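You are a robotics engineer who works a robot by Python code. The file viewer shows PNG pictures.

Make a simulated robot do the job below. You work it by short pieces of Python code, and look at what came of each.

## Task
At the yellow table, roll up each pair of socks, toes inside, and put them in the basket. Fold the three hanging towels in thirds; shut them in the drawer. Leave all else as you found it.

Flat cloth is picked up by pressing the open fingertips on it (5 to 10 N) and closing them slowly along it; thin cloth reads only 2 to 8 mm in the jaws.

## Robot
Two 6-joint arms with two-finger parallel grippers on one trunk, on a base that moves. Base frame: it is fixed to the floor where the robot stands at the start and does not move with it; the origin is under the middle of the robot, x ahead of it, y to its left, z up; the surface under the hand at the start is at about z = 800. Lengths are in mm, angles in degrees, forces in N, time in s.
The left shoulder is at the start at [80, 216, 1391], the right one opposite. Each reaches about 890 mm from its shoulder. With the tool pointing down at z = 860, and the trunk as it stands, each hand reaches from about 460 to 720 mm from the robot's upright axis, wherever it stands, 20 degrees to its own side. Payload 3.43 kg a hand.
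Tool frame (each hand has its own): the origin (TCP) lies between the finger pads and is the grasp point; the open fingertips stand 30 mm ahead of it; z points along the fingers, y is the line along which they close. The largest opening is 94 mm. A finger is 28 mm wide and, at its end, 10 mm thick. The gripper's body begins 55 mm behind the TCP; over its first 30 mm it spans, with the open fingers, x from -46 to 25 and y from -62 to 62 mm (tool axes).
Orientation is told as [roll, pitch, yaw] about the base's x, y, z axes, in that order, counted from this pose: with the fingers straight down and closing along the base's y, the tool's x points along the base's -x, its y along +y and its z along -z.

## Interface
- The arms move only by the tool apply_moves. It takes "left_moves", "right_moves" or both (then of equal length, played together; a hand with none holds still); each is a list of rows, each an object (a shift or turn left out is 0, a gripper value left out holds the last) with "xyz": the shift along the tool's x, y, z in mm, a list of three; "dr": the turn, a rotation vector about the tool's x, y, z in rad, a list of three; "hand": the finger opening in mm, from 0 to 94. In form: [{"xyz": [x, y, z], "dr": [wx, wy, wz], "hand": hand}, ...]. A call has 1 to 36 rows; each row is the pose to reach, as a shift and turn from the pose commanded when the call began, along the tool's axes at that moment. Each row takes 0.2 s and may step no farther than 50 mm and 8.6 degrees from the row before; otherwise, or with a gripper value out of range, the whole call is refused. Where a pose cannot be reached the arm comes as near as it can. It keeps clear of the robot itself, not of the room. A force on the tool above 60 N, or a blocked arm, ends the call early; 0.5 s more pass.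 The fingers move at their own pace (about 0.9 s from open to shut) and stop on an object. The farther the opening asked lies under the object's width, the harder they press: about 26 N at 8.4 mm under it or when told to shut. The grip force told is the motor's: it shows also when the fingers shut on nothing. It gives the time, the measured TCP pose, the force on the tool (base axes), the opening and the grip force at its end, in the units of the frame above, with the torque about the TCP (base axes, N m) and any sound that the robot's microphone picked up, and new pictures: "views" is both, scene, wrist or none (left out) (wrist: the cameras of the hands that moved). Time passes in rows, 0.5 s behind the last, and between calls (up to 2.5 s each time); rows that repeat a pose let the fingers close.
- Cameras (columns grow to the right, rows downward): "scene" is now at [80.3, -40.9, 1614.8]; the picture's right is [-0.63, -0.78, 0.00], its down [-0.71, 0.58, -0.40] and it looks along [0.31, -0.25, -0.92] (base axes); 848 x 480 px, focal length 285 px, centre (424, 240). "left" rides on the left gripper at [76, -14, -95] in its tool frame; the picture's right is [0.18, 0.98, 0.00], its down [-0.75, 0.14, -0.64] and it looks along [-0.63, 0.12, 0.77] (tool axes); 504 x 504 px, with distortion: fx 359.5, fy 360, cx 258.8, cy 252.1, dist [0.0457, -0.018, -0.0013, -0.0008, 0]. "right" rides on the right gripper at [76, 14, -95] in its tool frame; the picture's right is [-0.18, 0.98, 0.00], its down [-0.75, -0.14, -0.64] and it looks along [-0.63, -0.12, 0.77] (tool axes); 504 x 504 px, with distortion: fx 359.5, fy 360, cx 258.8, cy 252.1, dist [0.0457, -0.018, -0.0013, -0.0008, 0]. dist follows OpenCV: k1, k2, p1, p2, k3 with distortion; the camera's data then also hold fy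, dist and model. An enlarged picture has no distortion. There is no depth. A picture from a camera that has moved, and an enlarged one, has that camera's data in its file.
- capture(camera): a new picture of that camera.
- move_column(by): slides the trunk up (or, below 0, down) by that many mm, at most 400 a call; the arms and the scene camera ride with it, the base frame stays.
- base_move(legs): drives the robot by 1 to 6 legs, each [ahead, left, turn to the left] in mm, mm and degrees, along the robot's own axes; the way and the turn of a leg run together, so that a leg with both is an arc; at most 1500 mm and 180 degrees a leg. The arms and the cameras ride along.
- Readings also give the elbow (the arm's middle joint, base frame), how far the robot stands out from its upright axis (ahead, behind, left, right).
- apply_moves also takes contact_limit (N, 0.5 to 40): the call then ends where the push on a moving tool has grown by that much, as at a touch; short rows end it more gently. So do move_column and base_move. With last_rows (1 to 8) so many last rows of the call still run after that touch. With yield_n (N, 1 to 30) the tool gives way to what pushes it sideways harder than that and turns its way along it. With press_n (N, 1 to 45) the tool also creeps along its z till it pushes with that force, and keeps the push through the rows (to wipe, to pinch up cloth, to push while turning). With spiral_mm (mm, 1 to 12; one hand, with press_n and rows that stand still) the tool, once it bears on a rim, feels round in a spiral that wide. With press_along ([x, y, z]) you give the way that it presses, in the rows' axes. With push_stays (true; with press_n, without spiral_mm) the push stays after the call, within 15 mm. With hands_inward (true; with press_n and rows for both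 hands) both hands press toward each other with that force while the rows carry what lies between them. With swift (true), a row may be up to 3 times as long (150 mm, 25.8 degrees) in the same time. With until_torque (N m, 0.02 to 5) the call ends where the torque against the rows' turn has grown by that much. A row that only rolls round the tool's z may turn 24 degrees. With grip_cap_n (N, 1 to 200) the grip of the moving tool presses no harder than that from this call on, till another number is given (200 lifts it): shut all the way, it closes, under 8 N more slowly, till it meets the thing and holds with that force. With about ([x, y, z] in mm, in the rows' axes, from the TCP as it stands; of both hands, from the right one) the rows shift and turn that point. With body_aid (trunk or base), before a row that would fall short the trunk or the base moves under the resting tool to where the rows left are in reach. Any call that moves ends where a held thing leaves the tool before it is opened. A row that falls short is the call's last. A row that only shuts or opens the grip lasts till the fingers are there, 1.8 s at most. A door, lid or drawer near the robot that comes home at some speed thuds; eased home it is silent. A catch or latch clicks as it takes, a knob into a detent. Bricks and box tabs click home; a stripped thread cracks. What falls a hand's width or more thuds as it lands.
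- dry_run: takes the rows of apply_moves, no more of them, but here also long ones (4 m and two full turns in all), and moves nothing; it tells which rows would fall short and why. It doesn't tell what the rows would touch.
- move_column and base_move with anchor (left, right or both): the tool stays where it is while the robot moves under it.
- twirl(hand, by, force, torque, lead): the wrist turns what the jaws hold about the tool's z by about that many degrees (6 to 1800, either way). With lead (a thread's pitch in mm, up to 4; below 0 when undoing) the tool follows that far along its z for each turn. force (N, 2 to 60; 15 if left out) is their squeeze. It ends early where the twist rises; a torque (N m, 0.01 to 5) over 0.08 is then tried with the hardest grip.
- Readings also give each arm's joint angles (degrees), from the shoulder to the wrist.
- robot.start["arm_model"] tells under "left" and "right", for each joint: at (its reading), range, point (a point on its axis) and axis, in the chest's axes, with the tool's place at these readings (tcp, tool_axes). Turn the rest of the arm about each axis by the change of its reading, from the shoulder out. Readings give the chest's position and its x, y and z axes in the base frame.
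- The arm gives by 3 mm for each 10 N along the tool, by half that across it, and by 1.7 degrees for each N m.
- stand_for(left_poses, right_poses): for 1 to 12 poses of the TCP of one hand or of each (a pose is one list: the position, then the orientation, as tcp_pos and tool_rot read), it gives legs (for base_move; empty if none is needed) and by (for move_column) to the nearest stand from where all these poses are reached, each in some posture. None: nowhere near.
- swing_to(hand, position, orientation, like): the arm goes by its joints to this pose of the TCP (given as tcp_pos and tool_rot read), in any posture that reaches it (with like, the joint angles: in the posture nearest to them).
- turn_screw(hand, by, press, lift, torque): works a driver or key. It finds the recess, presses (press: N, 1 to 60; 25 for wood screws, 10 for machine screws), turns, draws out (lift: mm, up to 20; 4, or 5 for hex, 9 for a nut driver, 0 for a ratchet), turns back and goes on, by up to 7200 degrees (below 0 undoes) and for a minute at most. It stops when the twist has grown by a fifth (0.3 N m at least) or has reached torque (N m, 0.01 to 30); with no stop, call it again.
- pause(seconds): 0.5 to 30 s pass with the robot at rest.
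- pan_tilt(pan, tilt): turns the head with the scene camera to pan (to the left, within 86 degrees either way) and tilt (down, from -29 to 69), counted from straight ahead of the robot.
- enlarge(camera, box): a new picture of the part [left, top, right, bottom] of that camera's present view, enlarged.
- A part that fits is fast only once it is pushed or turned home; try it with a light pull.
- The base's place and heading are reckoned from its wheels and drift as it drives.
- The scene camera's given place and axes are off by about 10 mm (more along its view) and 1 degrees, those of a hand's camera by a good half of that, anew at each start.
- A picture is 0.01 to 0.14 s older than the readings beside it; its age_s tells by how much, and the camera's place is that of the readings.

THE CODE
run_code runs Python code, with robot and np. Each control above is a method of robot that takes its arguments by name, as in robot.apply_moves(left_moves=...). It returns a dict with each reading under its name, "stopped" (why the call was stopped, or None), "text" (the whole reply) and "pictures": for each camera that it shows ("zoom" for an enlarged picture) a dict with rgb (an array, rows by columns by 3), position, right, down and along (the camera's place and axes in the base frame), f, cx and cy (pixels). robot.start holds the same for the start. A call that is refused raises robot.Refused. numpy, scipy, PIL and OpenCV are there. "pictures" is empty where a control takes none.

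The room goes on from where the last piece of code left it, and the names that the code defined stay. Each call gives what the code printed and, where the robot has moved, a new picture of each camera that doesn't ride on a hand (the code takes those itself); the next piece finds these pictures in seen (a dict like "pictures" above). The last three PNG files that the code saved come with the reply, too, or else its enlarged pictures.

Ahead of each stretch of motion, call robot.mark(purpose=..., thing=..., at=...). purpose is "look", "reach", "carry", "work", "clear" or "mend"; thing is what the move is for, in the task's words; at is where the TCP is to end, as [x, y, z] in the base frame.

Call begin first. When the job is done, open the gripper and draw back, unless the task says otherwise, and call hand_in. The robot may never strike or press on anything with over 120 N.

Request:
begin()

```text
The code runs in /workdir/runs/start0.
time_s: 0.0
left_tcp_pos: [386.8, -50.1, 882.4]
left_tool_rot: [0.0, 0.0, 0.0]
left_ft_force: [0.0, 0.0, 0.0]
left_torque: [0.0, 0.0, 0.0]
left_gripper_width: 93.9
left_gripper_force: 0.0
left_joint angles: [-40.9, 8.5, 0.0, 97.2, 0.0, -105.7, 40.9]
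left_elbow: [148.0, 157.0, 1038.0]
right_tcp_pos: [367.7, -430.7, 922.8]
right_tool_rot: [0.0, -0.1, 0.1]
right_ft_force: [0.0, 0.0, 0.0]
right_torque: [0.0, 0.0, 0.0]
right_gripper_width: 93.9
right_gripper_force: 0.2
right_joint angles: [36.8, 2.7, 0.0, 111.7, 0.1, -114.4, -36.9]
right_elbow: [123.0, -248.0, 1030.0]
trunk travel left (down, up): [-722.0, 118.0]
robot x, y, heading: [-1.4, -0.1, 0.1]
stands out: [440.0, 330.0, 310.0, 490.0]
chest position: [0.2, -0.1, 1390.3]
chest axes: [[1.0, 0.0, -0.0002], [0.0, 1.0, 0.0001], [0.0002, -0.0001, 1.0]]
head pan, tilt: [-39.2, 66.7]
at 0 s; pictures: scene
```

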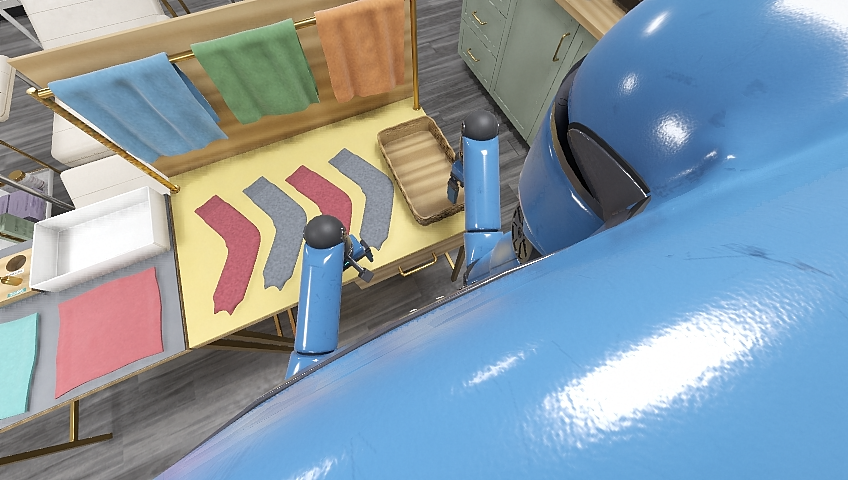

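```python
import json
print({k:v for k,v in robot.start.items() if k not in ('pictures','text')})
p=robot.start['pictures']['scene']
print({k:v for k,v in p.items() if k!='rgb'})
print([m for m in dir(robot) if not m.startswith('_')])
r=robot.enlarge(camera='scene', box=[160,90,480,360])
print(r['text'])
r=robot.enlarge(camera='scene', box=[0,0,440,220])
r=robot.enlarge(camera='scene', box=[320,200,500,320])
```

```text
{'stopped': None, 'time_s': 0.0, 'left_tcp_pos': [386.8, -50.1, 882.4], 'left_tool_rot': [0.0, 0.0, 0.0], 'left_ft_force': [0.0, 0.0, 0.0], 'left_torque': [0.0, 0.0, 0.0], 'left_gripper_width': 93.9, 'left_gripper_force': 0.0, 'left_joint angles': [-40.9, 8.5, 0.0, 97.2, 0.0, -105.7, 40.9], 'left_elbow': [148.0, 157.0, 1038.0], 'right_tcp_pos': [367.7, -430.7, 922.8], 'right_tool_rot': [0.0, -0.1, 0.1], 'right_ft_force': [0.0, 0.0, 0.0], 'right_torque': [0.0, 0.0, 0.0], 'right_gripper_width': 93.9, 'right_gripper_force': 0.2, 'right_joint angles': [36.8, 2.7, 0.0, 111.7, 0.1, -114.4, -36.9], 'right_elbow': [123.0, -248.0, 1030.0], 'trunk travel left (down, up)': [-722.0, 118.0], 'robot x, y, heading': [-1.4, -0.1, 0.1], 'stands out': [440.0, 330.0, 310.0, 490.0], 'chest position': [0.2, -0.1, 1390.3], 'chest axes': [[1.0, 0.0, -0.0002], [0.0, 1.0, 0.0001], [0.0002, -0.0001, 1.0]], 'head pan, tilt': [-39.2, 66.7], 'arm_model': {'left': {'at': [-40.89, 8.47, 0.0, 97.21, 0.03, -105.69, 40.88], 'range': [[-107.0, 107.0], [-66.0, 124.0], [0.0, 0.0], [2.0, 147.0], [-164.0, 164.0], [-115.0, 115.0], [-172.0, 172.0]], 'point': [[79.8, 215.8, 102.1], [79.8, 215.8, 0.2], [91.9, 205.3, -107.3], [147.8, 156.8, -352.8], [229.4, 86.2, -361.0], [386.5, -49.8, -302.6], [386.5, -49.9, -372.6]], 'axis': [[-0.0002, 0.0001, 1.0], [-0.6546, -0.756, 0.0], [0.0, 0.0, 0.0], [-0.6546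, -0.756, 0.0], [-0.7278, 0.6302, -0.2704], [-0.6547, -0.7559, 0.0005], [0.0004, 0.0004, 1.0]], 'slides': [False, False, False, False, False, False, False], 'tcp': [386.5, -49.9, -507.6], 'tool_axes': [[-1.0, 0.0002, 0.0004], [0.0002, 1.0, -0.0004], [-0.0004, -0.0004, -1.0]]}, 'right': {'at': [36.82, 2.75, 0.0, 111.72, 0.06, -114.38, -36.87], 'range': [[-107.0, 107.0], [-66.0, 124.0], [0.0, 0.0], [2.0, 147.0], [-164.0, 164.0], [-115.0, 115.0], [-172.0, 172.0]], 'point': [[79.8, -215.5, 102.1], [79.8, -215.5, 0.2], [84.0, -218.6, -108.4], [123.3, -248.1, -360.0], [209.6, -312.7, -351.6], [367.0, -430.5, -262.1], [367.1, -430.5, -332.1]], 'axis': [[0.0002, -0.0001, -1.0], [-0.5993, -0.8005, 0.0], [0.0, 0.0, 0.0], [-0.5993, -0.8005, 0.0], [0.7286, -0.5455, 0.4143], [-0.599, -0.8007, -0.0009], [0.0019, -0.0003, -1.0]], 'slides': [False, False, False, False, False, False, False], 'tcp': [367.4, -430.6, -467.1], 'tool_axes': [[-1.0, -0.0012, -0.0019], [-0.0012, 1.0, -0.0003], [0.0019, -0.0003, -1.0]]}}}
{'position': array([  80.3,  -40.9, 1614.8]), 'right': array([-0.6318, -0.7752,  0.    ]), 'down': array([-0.7119,  0.5802, -0.3956]), 'along': array([ 0.3066, -0.2499, -0.9184]), 'f': 285.1, 'cx': 424.0, 'cy': 240.0, 'age_s': 0.067}
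['Refused', 'start']
1.78 times; it has an f, cx and cy of its own
at 0 s; pictures: 002_zoom.png, 003_zoom.png, 004_zoom.png
```

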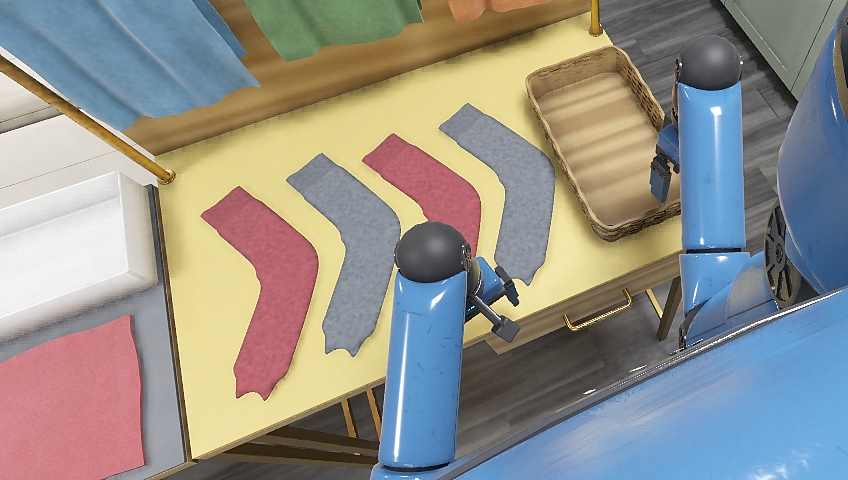

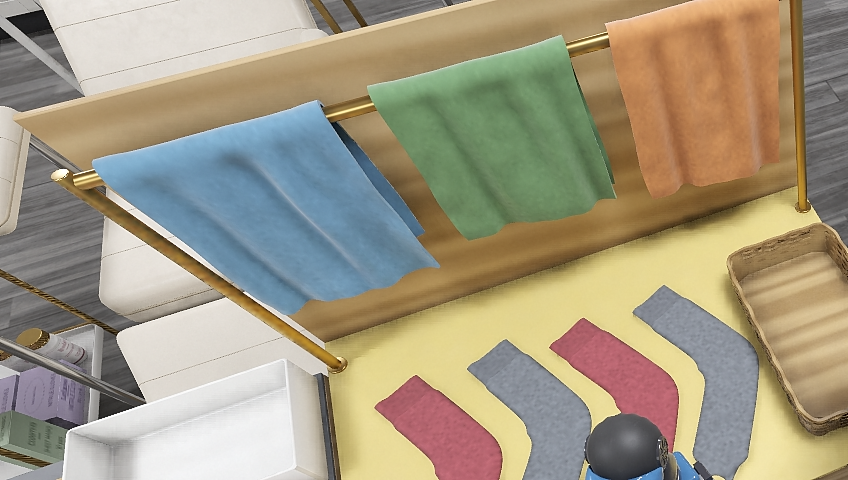

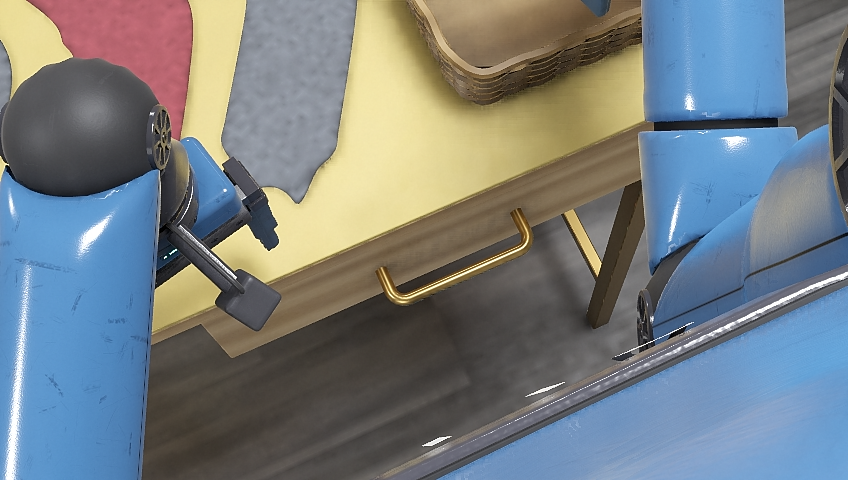

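```python
import cv2
from PIL import Image, ImageDraw
from scipy.spatial.transform import Rotation as Rot
np.set_printoptions(precision=1, suppress=True)
def ray(p,u,v):
    if 'dist' in p and p.get('dist') is not None:
        K=np.array([[p['f'],0,p['cx']],[0,p.get('fy',p['f']),p['cy']],[0,0,1.]])
        xy=cv2.undistortPoints(np.array([[[u,v]]],float),K,np.array(p['dist'],float))[0,0]
    else:
        xy=[(u-p['cx'])/p['f'],(v-p['cy'])/p['f']]
    d=np.array(p['along'])+xy[0]*np.array(p['right'])+xy[1]*np.array(p['down'])
    return np.array(p['position'],float),d/np.linalg.norm(d)
def onz(p,u,v,z=800):
    o,d=ray(p,u,v); return o+d*(z-o[2])/d[2]
def proj(p,X):
    X=np.asarray(X,float)-np.array(p['position']); 
    x=X@np.array(p['right']);y=X@np.array(p['down']);z=X@np.array(p['along'])
    x=x/z;y=y/z
    if p.get('dist') is not None:
        k1,k2,p1,p2,k3=p['dist']; r2=x*x+y*y
        g=1+k1*r2+k2*r2*r2+k3*r2**3
        x,y=x*g+2*p1*x*y+p2*(r2+2*x*x), y*g+p1*(r2+2*y*y)+2*p2*x*y
    return np.stack([p['cx']+p['f']*x,p['cy']+p.get('fy',p['f'])*y],-1)
def ortho(p,xr,yr,z=800,s=1.0,grid=50,name=None,draw=True):
    # top view: up = +x, left = +y
    H=int((xr[1]-xr[0])*s);W=int((yr[1]-yr[0])*s)
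    xs=xr[1]-(np.arange(H)+.5)/s; ys=yr[1]-(np.arange(W)+.5)/s
    X,Y=np.meshgrid(xs,ys,indexing='ij')
    P=np.stack([X,Y,np.full_like(X,z)],-1)
    uv=proj(p,P).astype(np.float32)
    img=cv2.remap(np.ascontiguousarray(p['rgb']),uv[...,0],uv[...,1],cv2.INTER_CUBIC)
    dep=(P-np.array(p['position']))@np.array(p['along'])
    img[dep<=0]=0
    if not draw: return img
    im=Image.fromarray(img); d=ImageDraw.Draw(im,'RGBA')
    for x in range(int(np.ceil(xr[0]/grid)*grid),int(xr[1])+1,grid):
        r_=(xr[1]-x)*s; d.line([(0,r_),(W,r_)],fill=(0,0,0,60)); d.text((2,r_-10),str(x),fill=(255,0,0,255))
    for y in range(int(np.ceil(yr[0]/grid)*grid),int(yr[1])+1,grid):
        c=(yr[1]-y)*s; d.line([(c,0),(c,H)],fill=(0,0,0,60)); d.text((c+2,2),str(y),fill=(0,0,255,255))
    if name: im.save(name)
    return im
p0=robot.start['pictures']['scene']
ortho(p0,(100,1000),(-800,600),name='o.png',s=0.9)
for nm,(u,v) in dict(fl=(188,349),bl=(170,195),br=(422,108),fr=(465,232)).items(): print(nm,onz(p0,u,v))
```

```text
fl [504.9 426.5 800. ]
bl [1014.9  291.5  800. ]
br [ 790.3 -609.5  800. ]
fr [ 292.  -380.1  800. ]
at 0 s; pictures: o.png
```

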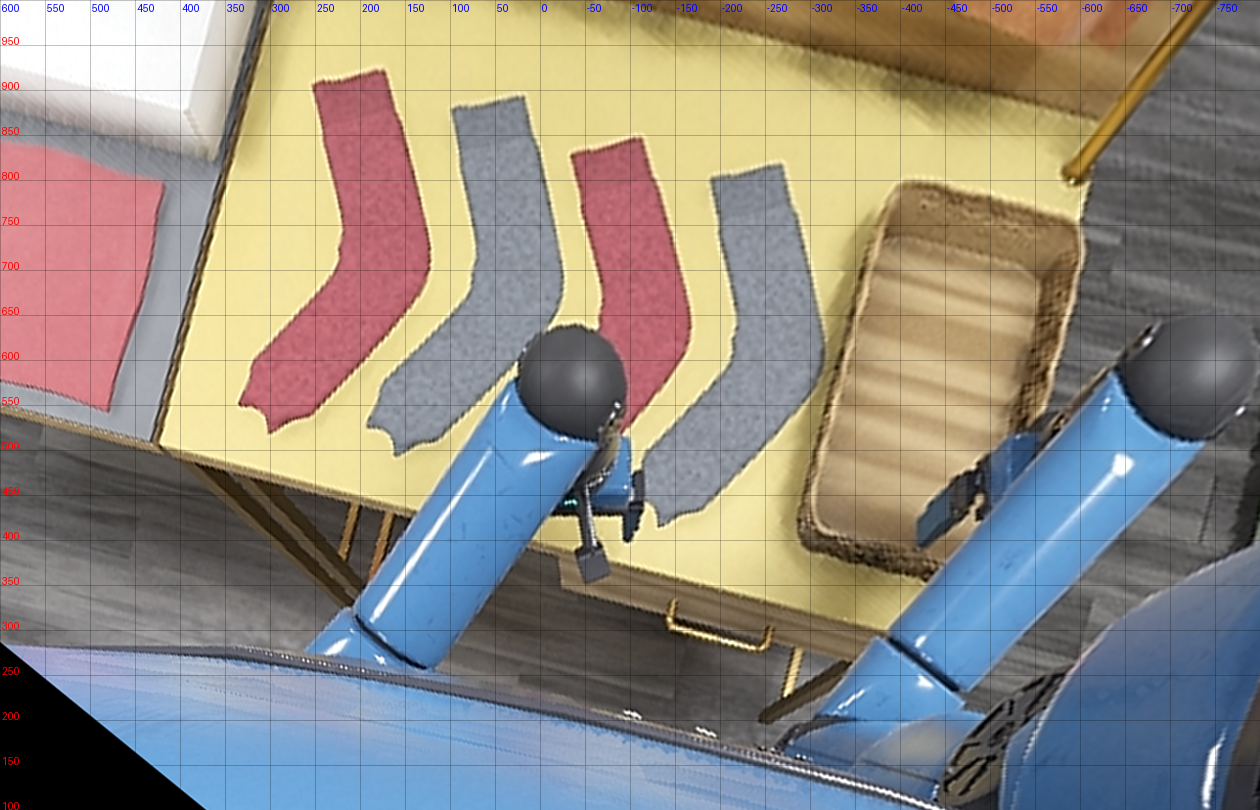

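```python
def save(p,name): Image.fromarray(p['rgb']).save(name)
rl=robot.capture(camera='left'); rr=robot.capture(camera='right')
pl=rl['pictures']['left']; pr=rr['pictures']['right']
print({k:v for k,v in pl.items() if k!='rgb'})
Image.fromarray(np.hstack([pl['rgb'],pr['rgb']])).resize((1512,756),Image.LANCZOS).save('h.png')
print(rl['text'])
```

```text
{'position': array([309.8, -63.6, 977.9]), 'right': array([-0.2,  1. ,  0. ]), 'down': array([0.8, 0.1, 0.6]), 'along': array([ 0.6,  0.1, -0.8]), 'f': 359.5, 'cx': 258.8, 'cy': 252.1, 'fy': 360.0, 'dist': array([ 0., -0., -0., -0.,  0.]), 'model': 'radial', 'age_s': 0.074}
taken
at 0 s; pictures: h.png
```

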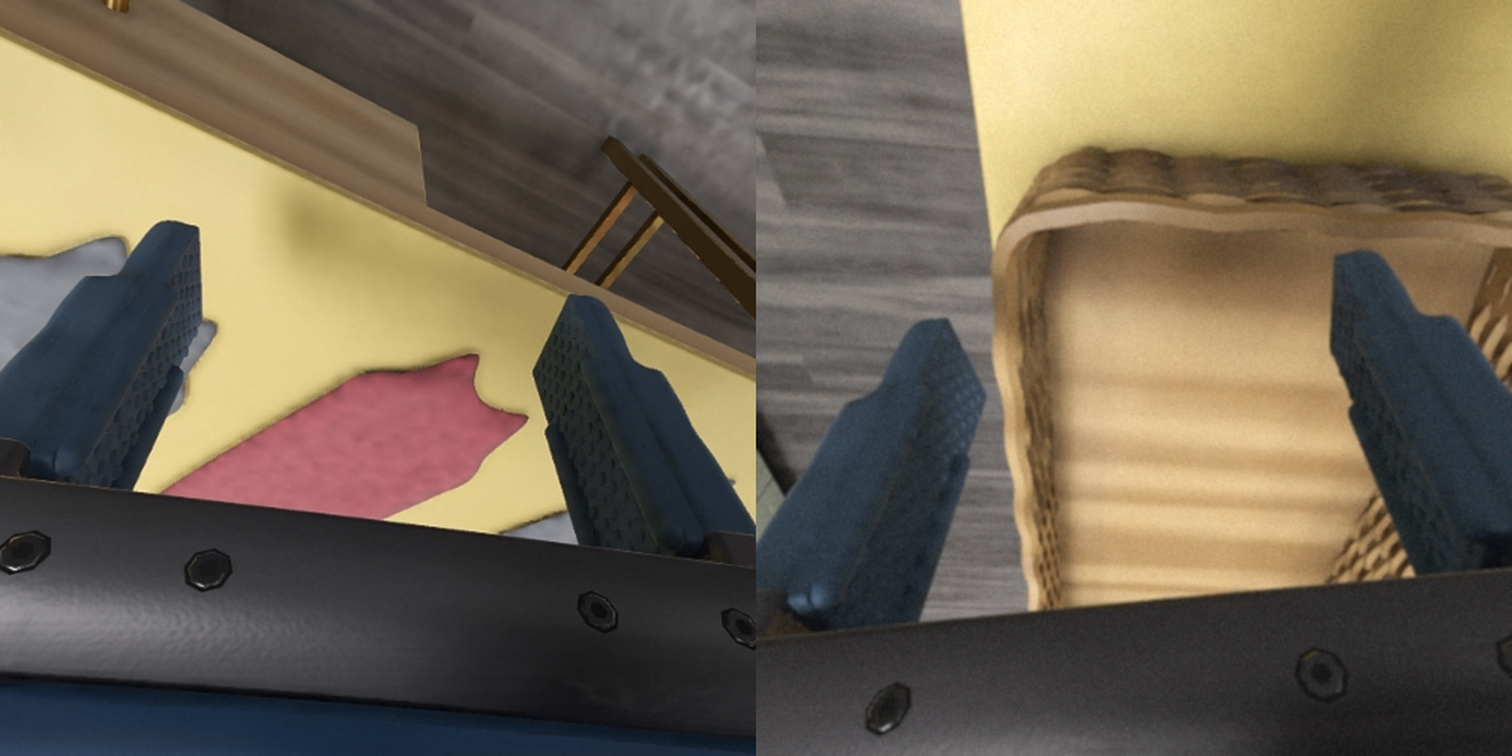

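```python
robot.mark(purpose='look', thing='socks and towels on the yellow table', at=[386.8,-50.1,882.4])
r=robot.pan_tilt(pan=-5, tilt=45)
p1=r['pictures']['scene']
print(r['text'])
z1=robot.enlarge(camera='scene', box=[200,40,680,310])['pictures']['zoom']
```

```text
time_s: 1.4
left_tcp_pos: [386.8, -50.0, 882.4]
left_tool_rot: [0.0, 0.0, 0.0]
left_ft_force: [0.1, -0.1, 0.0]
left_torque: [0.01, 0.02, 0.0]
left_gripper_width: 93.9
left_gripper_force: 0.1
left_joint angles: [-40.9, 8.5, 0.0, 97.2, 0.0, -105.7, 40.9]
left_elbow: [148.0, 157.0, 1038.0]
right_tcp_pos: [367.7, -430.7, 922.8]
right_tool_rot: [0.0, -0.1, 0.1]
right_ft_force: [0.0, -0.1, -0.1]
right_torque: [0.02, 0.0, 0.0]
right_gripper_width: 93.9
right_gripper_force: 0.0
right_joint angles: [36.8, 2.7, 0.0, 111.7, 0.1, -114.4, -36.9]
right_elbow: [123.0, -248.0, 1030.0]
trunk travel left (down, up): [-722.0, 118.0]
robot x, y, heading: [-1.4, -0.1, 0.1]
stands out: [440.0, 330.0, 310.0, 490.0]
chest position: [0.3, -0.1, 1390.3]
chest axes: [[1.0, 0.0, -0.0002], [0.0, 1.0, 0.0001], [0.0002, -0.0001, 1.0]]
head pan, tilt: [-5.1, 45.0]
at 1 s; pictures: scene, 008_zoom.png
```

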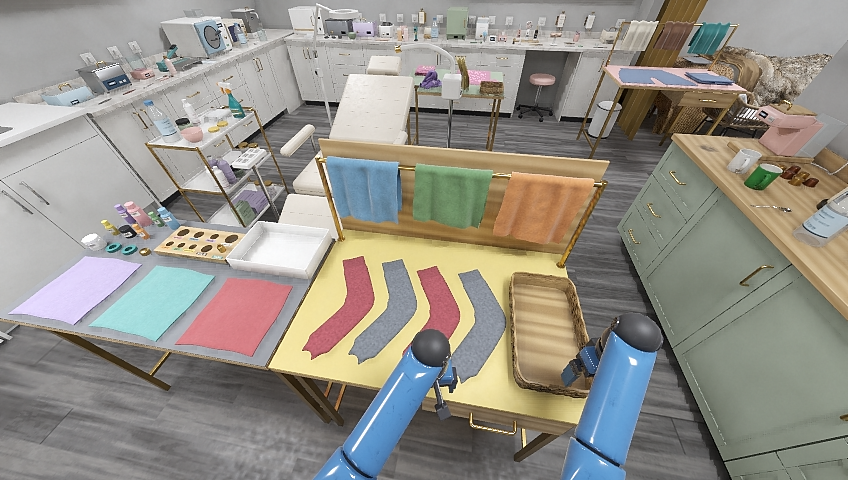

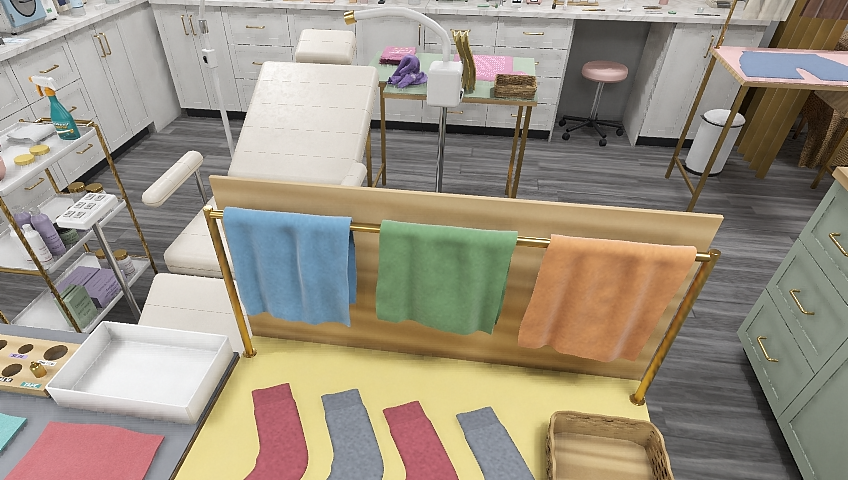

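```python
za=robot.enlarge(camera='scene', box=[305,135,465,255])['pictures']['zoom']
zb=robot.enlarge(camera='scene', box=[460,150,630,280])['pictures']['zoom']
zc=robot.enlarge(camera='scene', box=[575,10,775,170])['pictures']['zoom']
print({k:v for k,v in p1.items() if k!='rgb'})
```

```text
{'position': array([ 122. ,   -8.3, 1644.9]), 'right': array([-0.1, -1. ,  0. ]), 'down': array([-0.7,  0.1, -0.7]), 'along': array([ 0.7, -0.1, -0.7]), 'f': 285.1, 'cx': 424.0, 'cy': 240.0, 'age_s': 0.067}
at 1 s; pictures: 010_zoom.png, 011_zoom.png, 012_zoom.png
```

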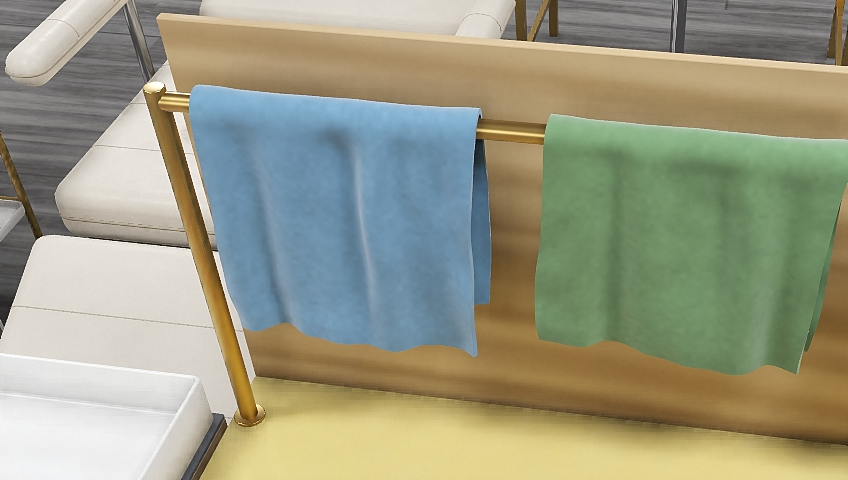

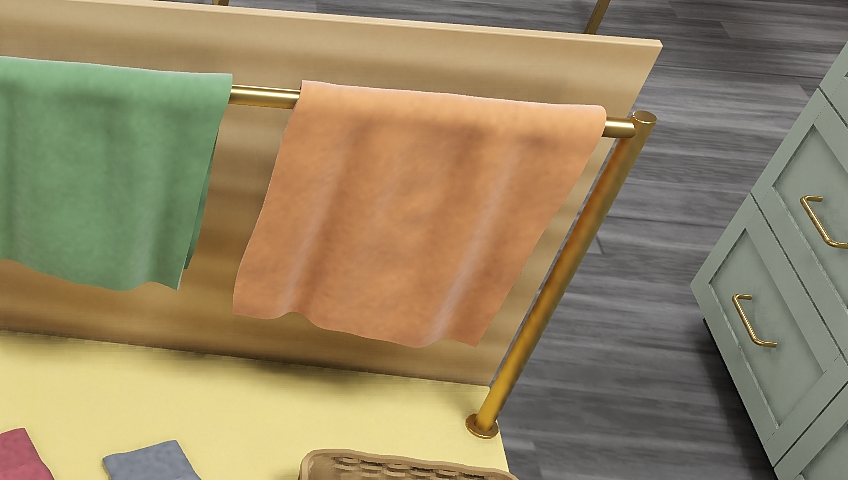

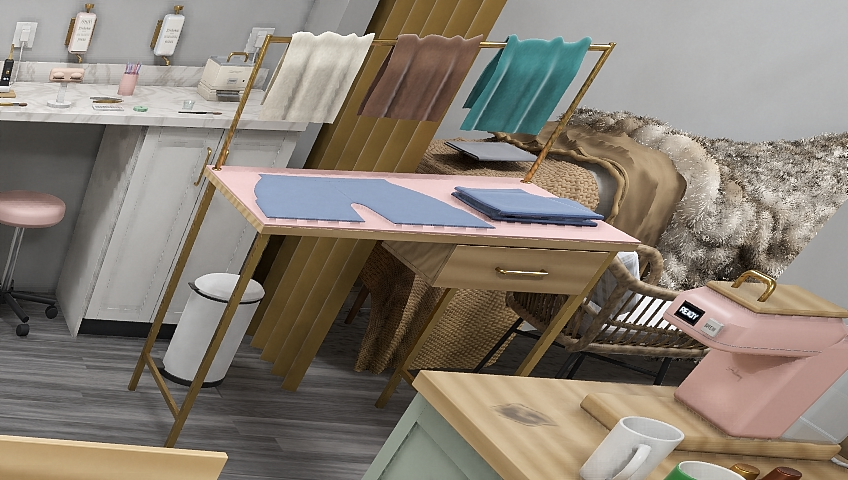

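```python
np.set_printoptions(precision=1, suppress=True)
ortho(p1,(250,1200),(-800,600),name='o.png',s=0.9)
def vert(p,u,v,base):
    o,d=ray(p,u,v); # closest z on the vertical through base
    t=((base[:2]-o[:2])@d[:2])/(d[:2]@d[:2]); X=o+t*d
    return X
bl=onz(za,249,415,803); br=onz(zb,482,426,803)
print('post bases',bl,br, np.linalg.norm(bl-br), np.degrees(np.arctan2(*(bl-br)[[0,1]])))
print('tops',vert(za,154,88,bl),vert(zb,644,118,br))
print('back edge',onz(za,255,377),onz(zb,490,386))
print('front-left',onz(p1,268,366),'front right',onz(p1,580,425))
```

```text
post bases [999.7 262.1 803. ] [ 777.7 -593.4  803. ] 883.8489049377878 14.549742053529087
tops [ 999.6  262.6 1178.8] [ 777.7 -593.4 1178.9]
back edge [1062.   263.4  800. ] [ 833.5 -628.   800. ]
front-left [488.5 414.4 800. ] front right [ 266.4 -419.3  800. ]
at 1 s; pictures: o.png
```

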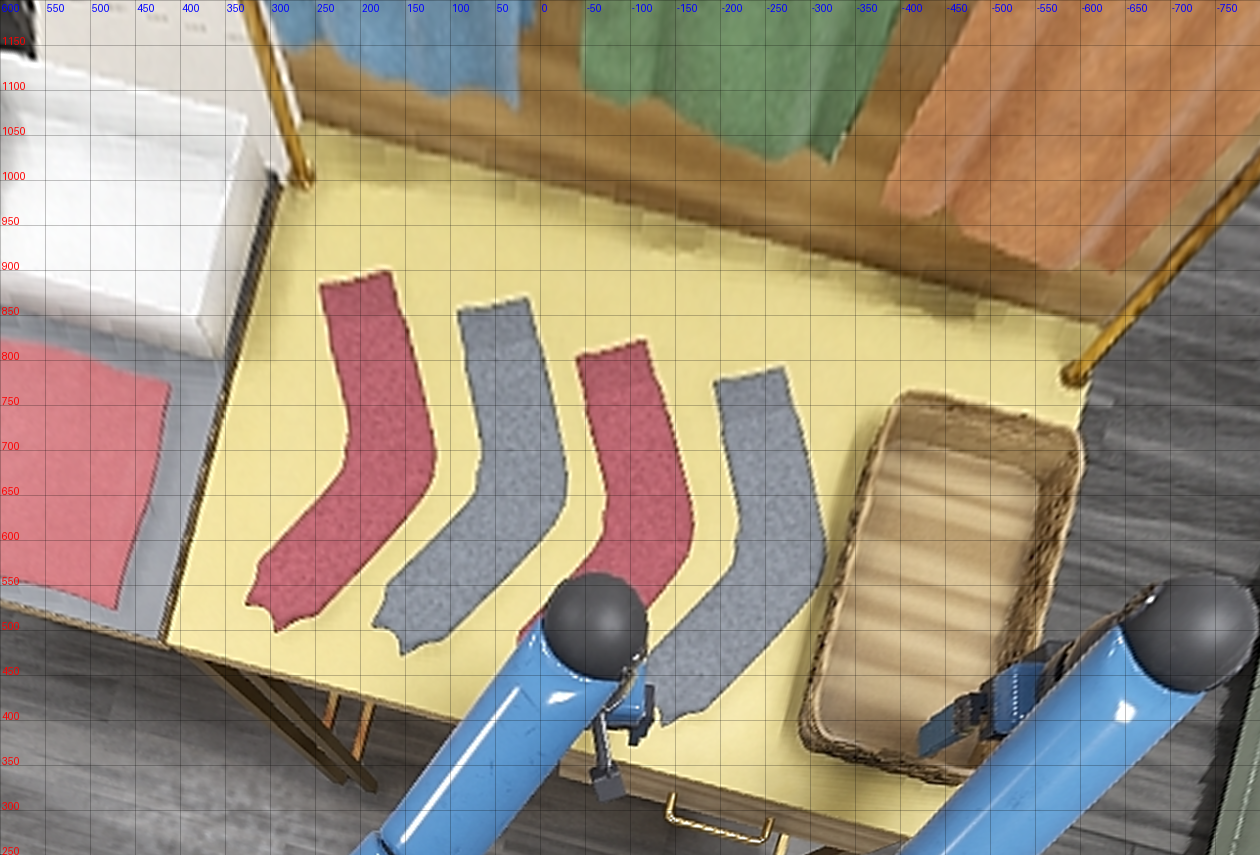

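```python
import os
print(os.listdir('.'))
im=Image.open('002_zoom.png'); print(im.info)
for pose in ([850,50,830,0,0,0],[880,210,830,0,0,0],[790,-230,830,0,0,0],[900,-100,830,0,0,0]):
    for side in ('left_poses','right_poses'):
        r=robot.stand_for(**{side:[pose]}); print(pose,side,r['text'])
zl=robot.enlarge(camera='left', box=[200,200,380,330])['pictures']['zoom']
zs=robot.enlarge(camera='scene', box=[290,245,520,390])['pictures']['zoom']
```

```text
['now.json', '.link', '.new', '.mark', 'h.png', '.shown', 'printed.txt', 'pics', 'o.png']
Traceback (most recent call last):
  File "code7", line 4, in <module>
    im=Image.open('002_zoom.png'); print(im.info)
FileNotFoundError: [Errno 2] No such file or directory: '002_zoom.png'
at 1 s; pictures: none, as the robot has not moved
```

```python
print(os.listdir('pics'))
for pose in ([850,50,830,0,0,0],[880,210,830,0,0,0],[790,-230,830,0,0,0],[900,-100,830,0,0,0]):
    for side in ('left_poses','right_poses'):
        r=robot.stand_for(**{side:[pose]}); print(pose,side,r['text'])
zl=robot.enlarge(camera='left', box=[200,200,380,330])['pictures']['zoom']
zs=robot.enlarge(camera='scene', box=[290,245,520,390])['pictures']['zoom']
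```

```text
['011_zoom.png', '001_scene.png', '012_zoom.json', '004_zoom.png', '009_scene.png', '008_zoom.png', '000_scene.png', '003_zoom.json', '000_left.json', '000_left.png', '009_scene.json', '007_scene.png', '002_zoom.json', '000_scene.json', '012_zoom.png', '011_zoom.json', '010_zoom.json', '008_zoom.json', '000_right.png', '007_scene.json', '006_right.json', '004_zoom.json', '005_left.json', '010_zoom.png', '006_right.png', '005_left.png', '003_zoom.png', '002_zoom.png', '001_scene.json', '000_right.json']
[850, 50, 830, 0, 0, 0] left_poses legs: [[300.0, 75.0, 0.0], [0.0, 0.0, -15.0]]
by: -100.0
[850, 50, 830, 0, 0, 0] right_poses legs: [[225.0, 75.0, 0.0], [0.0, 0.0, 30.0]]
by: -100.0
[880, 210, 830, 0, 0, 0] left_poses legs: [[300.0, 75.0, 0.0], [0.0, 0.0, -15.0]]
by: -100.0
[880, 210, 830, 0, 0, 0] right_poses legs: [[225.0, 75.0, 0.0], [0.0, 0.0, 60.0]]
by: -100.0
[790, -230, 830, 0, 0, 0] left_poses legs: [[225.0, -75.0, 0.0], [0.0, 0.0, -30.0]]
by: -100.0
[790, -230, 830, 0, 0, 0] right_poses legs: [[225.0, 0.0, 0.0]]
by: -100.0
[900, -100, 830, 0, 0, 0] left_poses legs: [[225.0, 0.0, 0.0], [0.0, 0.0, -60.0]]
by: -100.0
[900, -100, 830, 0, 0, 0] right_poses legs: [[225.0, 0.0, 0.0], [0.0, 0.0, 30.0]]
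by: -100.0
at 1 s; pictures: scene, 021_zoom.png, 022_zoom.png
```

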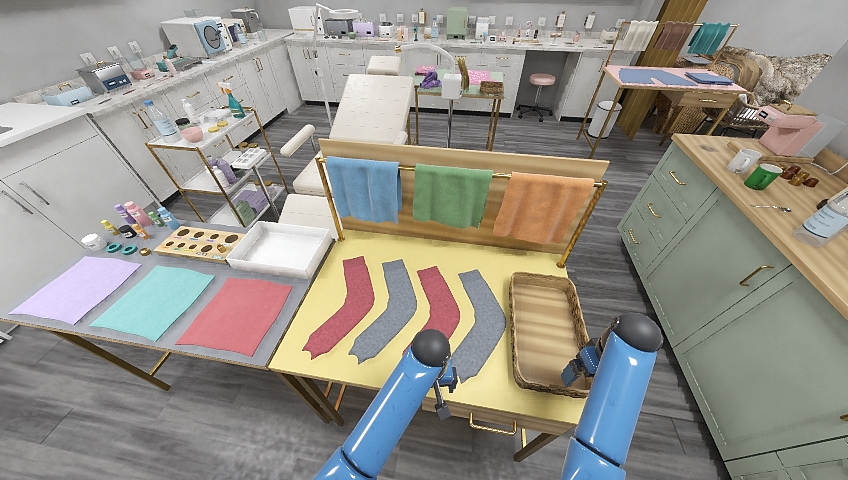

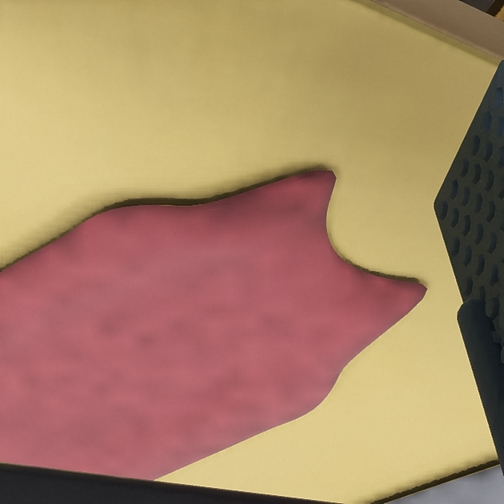

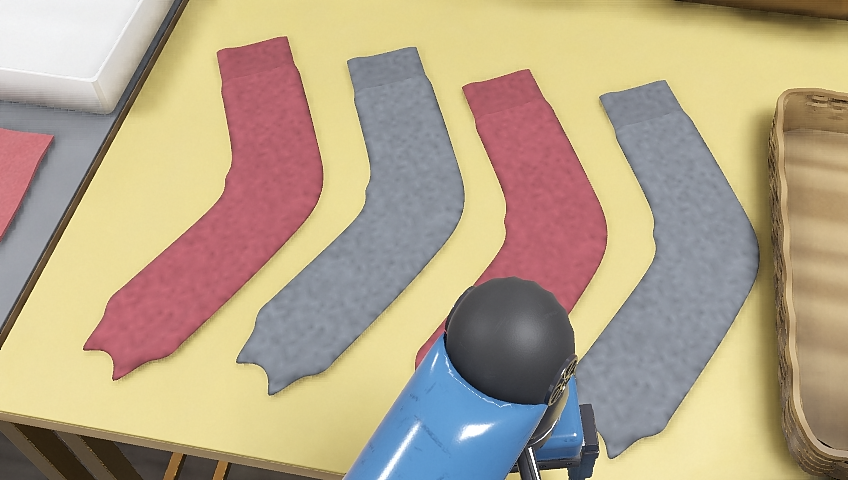

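```python
from scipy.optimize import least_squares
from scipy.spatial.transform import Slerp
R0=np.diag([-1.,1,-1])
def rpy2R(rpy): return Rot.from_euler('xyz',rpy,degrees=True).as_matrix()@R0
def R2rpy(R): return Rot.from_matrix(R@R0).as_euler('xyz',degrees=True)
S={}
def upd(r):
    for k,v in r.items():
        if k not in('pictures','text'): S[k]=v
    return r
upd(robot.start)
def pose(h): return np.array(S[h+'_tcp_pos'],float), rpy2R(S[h+'_tool_rot'])
def row(h,P,R,hand=None,base=None):
    P0,Ra=base if base is not None else pose(h)
    d={'xyz':[float(x) for x in Ra.T@(np.array(P)-P0)],'dr':[float(x) for x in Rot.from_matrix(Ra.T@R).as_rotvec()]}
    if hand is not None: d['hand']=float(hand)
    return d
AM=robot.start['arm_model']
def fk(h,q,links=False):
    m=AM[h]; T=np.eye(4); pts=[]
    for i in range(7):
        a=np.array(m['axis'][i]); p=np.array(m['point'][i])
        pts.append(T[:3,:3]@p+T[:3,3])
        if i==2: continue
        Ri=Rot.from_rotvec(a/np.linalg.norm(a)*np.radians(q[i]-m['at'][i])).as_matrix()
        Ti=np.eye(4);Ti[:3,:3]=Ri;Ti[:3,3]=p-Ri@p; T=T@Ti
    P=T[:3,:3]@np.array(m['tcp'])+T[:3,3]; R=T[:3,:3]@np.array(m['tool_axes']).T
    return (P,R,pts) if links else (P,R)
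for h in('left','right'):
    P,R,pts=fk(h,[0,0,0,90,0,0,0],True); print(h,P,R,np.array(pts),sep='\n')
for z in (1300,1200,1100,1000,900,800,700):
    out=[]
    for x in (300,260,220,180,140,100):
        r=robot.dry_run(left_moves=[row('left',[x,0,z],rpy2R([0,0,0]),0)])
        out.append((x,r['text'][:230]))
    print(z); 
    for o in out: print('   ',o)
```

```text
aches the last pose from here; with body_aid the robot looks for a place from which the row')
    (220, 'left hand would fall short: row 1 (row 1: joint 5 at its end (1 is at the shoulder); short by 397.0 mm and 0.0 degrees; no clear posture reaches the last pose from here; with body_aid the robot looks for a place from which the row')
    (180, 'left hand would fall short: row 1 (row 1: joint 5 at its end (1 is at the shoulder); short by 412.0 mm and 0.0 degrees; no clear posture reaches the last pose from here; with body_aid the robot looks for a place from which the row')
    (140, 'left hand would fall short: row 1 (row 1: joint 5 at its end (1 is at the shoulder); short by 429.0 mm and 0.0 degrees; no clear posture reaches the last pose from here; with body_aid the robot looks for a place from which the row')
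    (100, 'left hand would fall short: row 1 (row 1: joint 5 at its end (1 is at the shoulder); short by 449.0 mm and 0.0 degrees; no clear posture reaches the last pose from here; with body_aid the robot looks for a place from which the row')
1200
    (300, 'left hand would fall short: row 1 (row 1: joint 5 at its end (1 is at the shoulder); short by 279.0 mm and 0.0 degrees; no clear posture reaches the last pose from here; with body_aid the robot looks for a place from which the row')
    (260, 'left hand would fall short: row 1 (row 1: joint 5 at its end (1 is at the shoulder); short by 291.0 mm and 0.0 degrees; no clear posture reaches the last pose from here; with body_aid the robot looks for a place from which the row')
    (220, 'left hand would fall short: row 1 (row 1: joint 5 at its end (1 is at the shoulder); short by 306.0 mm and 0.0 degrees; no clear posture reaches the last pose from here; with body_aid the robot looks for a place from which the row')
    (180, 'left hand would fall short: row 1 (row 1: joint 5 at its end (1 is at the shoulder); short by 324.0 mm and 0.0 degrees; no clear posture reaches the last pose from here; with body_aid the robot looks for a place from which the row')
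    (140, 'left hand would fall short: row 1 (row 1: joint 5 at its end (1 is at the shoulder); short by 344.0 mm and 0.0 degrees; no clear posture reaches the last pose from here; with body_aid the robot looks for a place from which the row')
    (100, 'left hand would fall short: row 1 (row 1: joint 5 at its end (1 is at the shoulder); short by 366.0 mm and 0.0 degrees; no clear posture reaches the last pose from here; with body_aid the robot looks for a place from which the row')
1100
    (300, 'left hand would fall short: row 1 (row 1: joint 5 at its end (1 is at the shoulder); short by 185.0 mm and 0.0 degrees; no clear posture reaches the last pose from here; with body_aid the robot looks for a place from which the row')
    (260, 'left hand would fall short: row 1 (row 1: joint 5 at its end (1 is at the shoulder); short by 199.0 mm and 0.0 degrees; no clear posture reaches the last pose from here; with body_aid the robot looks for a place from which the row')
    (220, 'left hand would fall short: row 1 (row 1: joint 5 at its end (1 is at the shoulder); short by 217.0 mm and 0.0 degrees; no clear posture reaches the last pose from here; it does with the base -450.0 mm ahead and 0.0 to the left; w')
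    (180, 'left hand would fall short: row 1 (row 1: joint 5 at its end (1 is at the shoulder); short by 239.0 mm and 0.0 degrees; no clear posture reaches the last pose from here; with body_aid the robot looks for a place from which the row')
    (140, 'left hand would fall short: row 1 (row 1: joint 5 at its end (1 is at the shoulder); short by 262.0 mm and 0.0 degrees; no clear posture reaches the last pose from here; with body_aid the robot looks for a place from which the row')
    (100, 'left hand would fall short: row 1 (row 1: joint 5 at its end (1 is at the shoulder); short by 285.0 mm and 0.0 degrees; no clear posture reaches the last pose from here; with body_aid the robot looks for a place from which the row')
1000
    (300, 'left hand would fall short: row 1 (row 1: joint 5 at its end (1 is at the shoulder); short by 93.0 mm and 0.0 degrees; the last pose is in reach with the trunk moved by 100.0 mm; with body_aid the robot looks for a place from whic')
    (260, 'left hand would fall short: row 1 (row 1: joint 5 at its end (1 is at the shoulder); short by 111.0 mm and 0.0 degrees; the last pose is in reach with the trunk moved by 100.0 mm; with body_aid the robot looks for a place from whi')
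    (220, 'left hand would fall short: row 1 (row 1: joint 5 at its end (1 is at the shoulder); short by 128.0 mm and 0.0 degrees; the last pose is in reach with the trunk moved by 100.0 mm; with body_aid the robot looks for a place from whi')
    (180, 'left hand would fall short: row 1 (row 1: joint 5 at its end (1 is at the shoulder); short by 153.0 mm and 0.0 degrees; no clear posture reaches the last pose from here; it does with the base -212.0 mm ahead and 212.0 to the left;')
    (140, 'left hand would fall short: row 1 (row 1: joint 5 at its end (1 is at the shoulder); short by 175.0 mm and 0.0 degrees; no clear posture reaches the last pose from here; it does with the base -450.0 mm ahead and 0.0 to the left; w')
    (100, 'left hand would fall short: row 1 (row 1: joint 5 at its end (1 is at the shoulder); short by 200.0 mm and 0.0 degrees; no clear posture reaches the last pose from here; with body_aid the robot looks for a place from which the row')
900
    (300, 'every row is in reach')
    (260, 'every row is in reach')
    (220, 'every row is in reach')
    (180, "left hand would fall short: row 1 (row 1: the arm would meet the robot's body; short by 20.0 mm and 0.0 degrees; no clear posture reaches the last pose from here; it does with the base -71.0 mm ahead and 71.0 to the left; it does ")
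    (140, "left hand would fall short: row 1 (row 1: the arm would meet the robot's body; short by 60.0 mm and 0.0 degrees; no clear posture reaches the last pose from here; it does with the base -100.0 mm ahead and 0.0 to the left; with bod")
    (100, "left hand would fall short: row 1 (row 1: the arm would meet the robot's body; short by 105.0 mm and 0.0 degrees; no clear posture reaches the last pose from here; it does with the base -100.0 mm ahead and 0.0 to the left; with bo")
800
    (300, 'every row is in reach')
    (260, 'every row is in reach')
    (220, 'every row is in reach')
    (180, "left hand would fall short: row 1 (row 1: the arm would meet the robot's body; short by 21.0 mm and 0.0 degrees; no clear posture reaches the last pose from here; it does with the base -71.0 mm ahead and 71.0 to the left; it does ")
    (140, "left hand would fall short: row 1 (row 1: the arm would meet the robot's body; short by 63.0 mm and 0.0 degrees; no clear posture reaches the last pose from here; it does with the base -100.0 mm ahead and 0.0 to the left; it does ")
    (100, "left hand would fall short: row 1 (row 1: the arm would meet the robot's body; short by 108.0 mm and 0.0 degrees; no clear posture reaches the last pose from here; it does with the base -100.0 mm ahead and 0.0 to the left; with bo")
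700
    (300, 'every row is in reach')
    (260, 'every row is in reach')
    (220, 'every row is in reach')
    (180, "left hand would fall short: row 1 (row 1: the arm would meet the robot's body; short by 26.0 mm and 0.0 degrees; no clear posture reaches the last pose from here; it does with the base -71.0 mm ahead and 71.0 to the left; it does ")
    (140, "left hand would fall short: row 1 (row 1: the arm would meet the robot's body; short by 75.0 mm and 0.0 degrees; no clear posture reaches the last pose from here; it does with the base -100.0 mm ahead and 0.0 to the left; it does ")
    (100, "left hand would fall short: row 1 (row 1: the arm would meet the robot's body; short by 123.0 mm and 0.0 degrees; no clear posture reaches the last pose from here; it does with the base -100.0 mm ahead and 0.0 to the left; with bo")
at 1 s; pictures: scene
```

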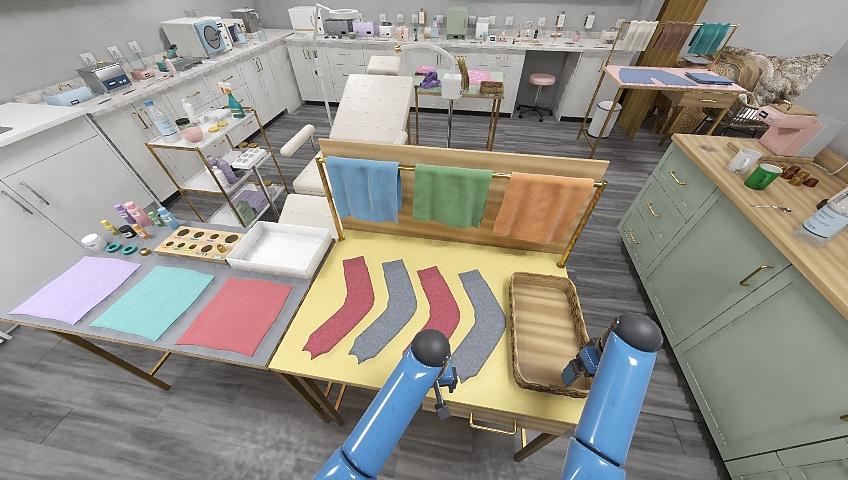

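```python
robot.mark(purpose='look', thing='room for the base under the yellow table', at=[386.8,-50.1,882.4])
r=upd(robot.pan_tilt(pan=0, tilt=55))
p2=r['pictures']['scene']
print({k:v for k,v in p2.items() if k!='rgb'})
for h in('left',):
    P,R,pts=fk(h,[0,0,0,90,0,0,0],True); print(h,P,R,np.array(pts),sep='\n')
```

```text
{'position': array([ 111.1,   -0.3, 1629.9]), 'right': array([-0., -1., -0.]), 'down': array([-0.8,  0. , -0.6]), 'along': array([ 0.6, -0. , -0.8]), 'f': 285.1, 'cx': 424.0, 'cy': 240.0, 'age_s': 0.086}
left
[ 639.4  215.7 -399.1]
[[ 0.  0.  1.]
 [-0.  1. -0.]
 [-1. -0.  0.]]
[[  79.8  215.8  102.1]
 [  79.8  215.8    0.2]
 [  79.8  215.7 -108.5]
 [ 116.8  215.6 -362.2]
 [ 218.5  215.7 -399.3]
 [ 434.4  215.7 -399.2]
 [ 504.4  215.7 -399.1]]
at 3 s; pictures: scene
```

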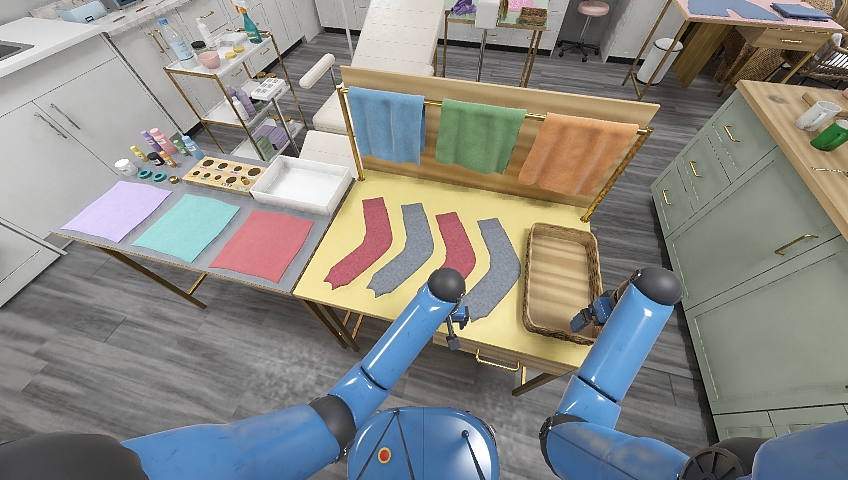

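```python
zb2=robot.enlarge(camera='scene', box=[300,360,550,480])['pictures']['zoom']
zd=robot.enlarge(camera='scene', box=[280,270,600,420])['pictures']['zoom']
for z in (0,200,300,1100): print(z,onz(p2,424,407,z),onz(p2,348,455,z),onz(p2,498,455,z))
print('left leg foot',onz(p2,357,349,0),'right leg foot',onz(p2,516,393,0))
```

```text
0 [246.4  -0.4   0. ] [ 57.2 347.    0. ] [  56.1 -338.     0. ]
200 [229.8  -0.4 200. ] [ 63.8 304.4 200. ] [  62.8 -296.6  200. ]
300 [221.5  -0.4 300. ] [ 67.1 283.1 300. ] [  66.2 -275.9  300. ]
1100 [ 155.1   -0.3 1100. ] [  93.6  112.6 1100. ] [  93.2 -110.1 1100. ]
left leg foot [523.6 368.2   0. ] right leg foot [ 307.2 -467.3    0. ]
at 3 s; pictures: 069_zoom.png, 070_zoom.png
```

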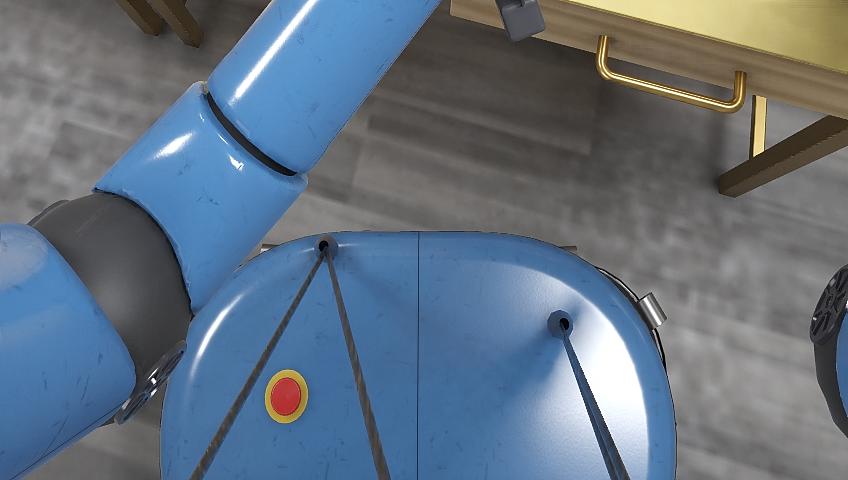

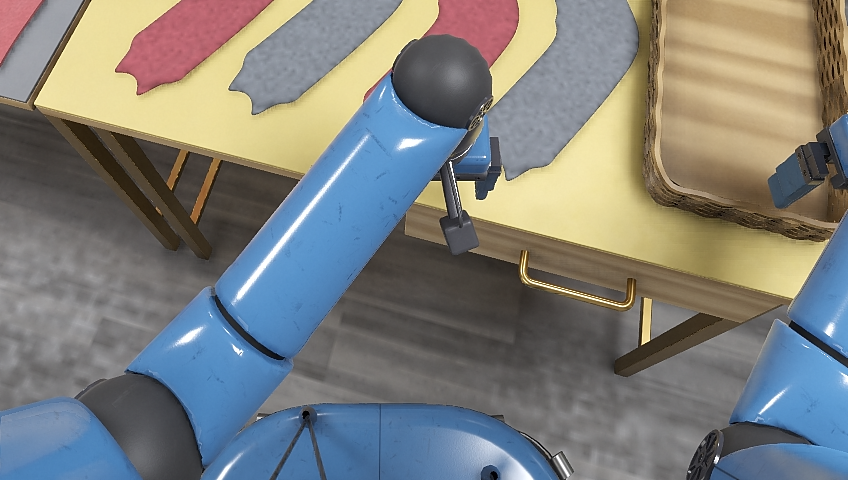

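```python
import json
def load(n):
    d=json.load(open('pics/'+n+'.json')); d['rgb']=np.array(Image.open('pics/'+n+'.png').convert('RGB')); return d
print(json.load(open('pics/002_zoom.json')))
z0=load('002_zoom')
# crops of wrist balls
def crop(p,X,half=40,s=8):
    c=proj(p,X); x0,y0=int(c[0])-half,int(c[1])-half
    im=Image.fromarray(p['rgb']).crop((x0,y0,x0+2*half,y0+2*half)).resize((2*half*s//2,2*half*s//2),Image.BICUBIC)
    d=ImageDraw.Draw(im); cx,cy=(c[0]+.5-x0)*s/2,(c[1]+.5-y0)*s/2
    d.line([(cx-8,cy),(cx+8,cy)],fill='red'); d.line([(cx,cy-8),(cx,cy+8)],fill='red')
    return im,(x0,y0)
WL=pose('left')[0]-205*pose('left')[1][:,2]; WR=pose('right')[0]-205*pose('right')[1][:,2]
W=Image.new('RGB',(960,640))
for i,p in enumerate((p0,p1,p2)):
    for j,X in enumerate((WL,WR)):
        im,o=crop(p,X); W.paste(im,(320*i,320*j)); print(i,j,o,proj(p,X))
W.save('w.png')
```

```text
{'position': [80.3, -40.9, 1614.8], 'right': [-0.6318, -0.7752, 0.0], 'down': [-0.7119, 0.5802, -0.3956], 'along': [0.3066, -0.2499, -0.9184], 'f': 506.9, 'cx': 608.9, 'cy': 266.7, 'age_s': 0.067}
0 0 (292, 192) [332.4 232.7]
0 1 (438, 92) [478.5 132.8]
1 0 (392, 300) [432.8 340.5]
1 1 (585, 284) [625.4 324.1]
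2 0 (407, 240) [447.3 280.9]
2 1 (603, 240) [643.5 280.1]
at 3 s; pictures: w.png
```

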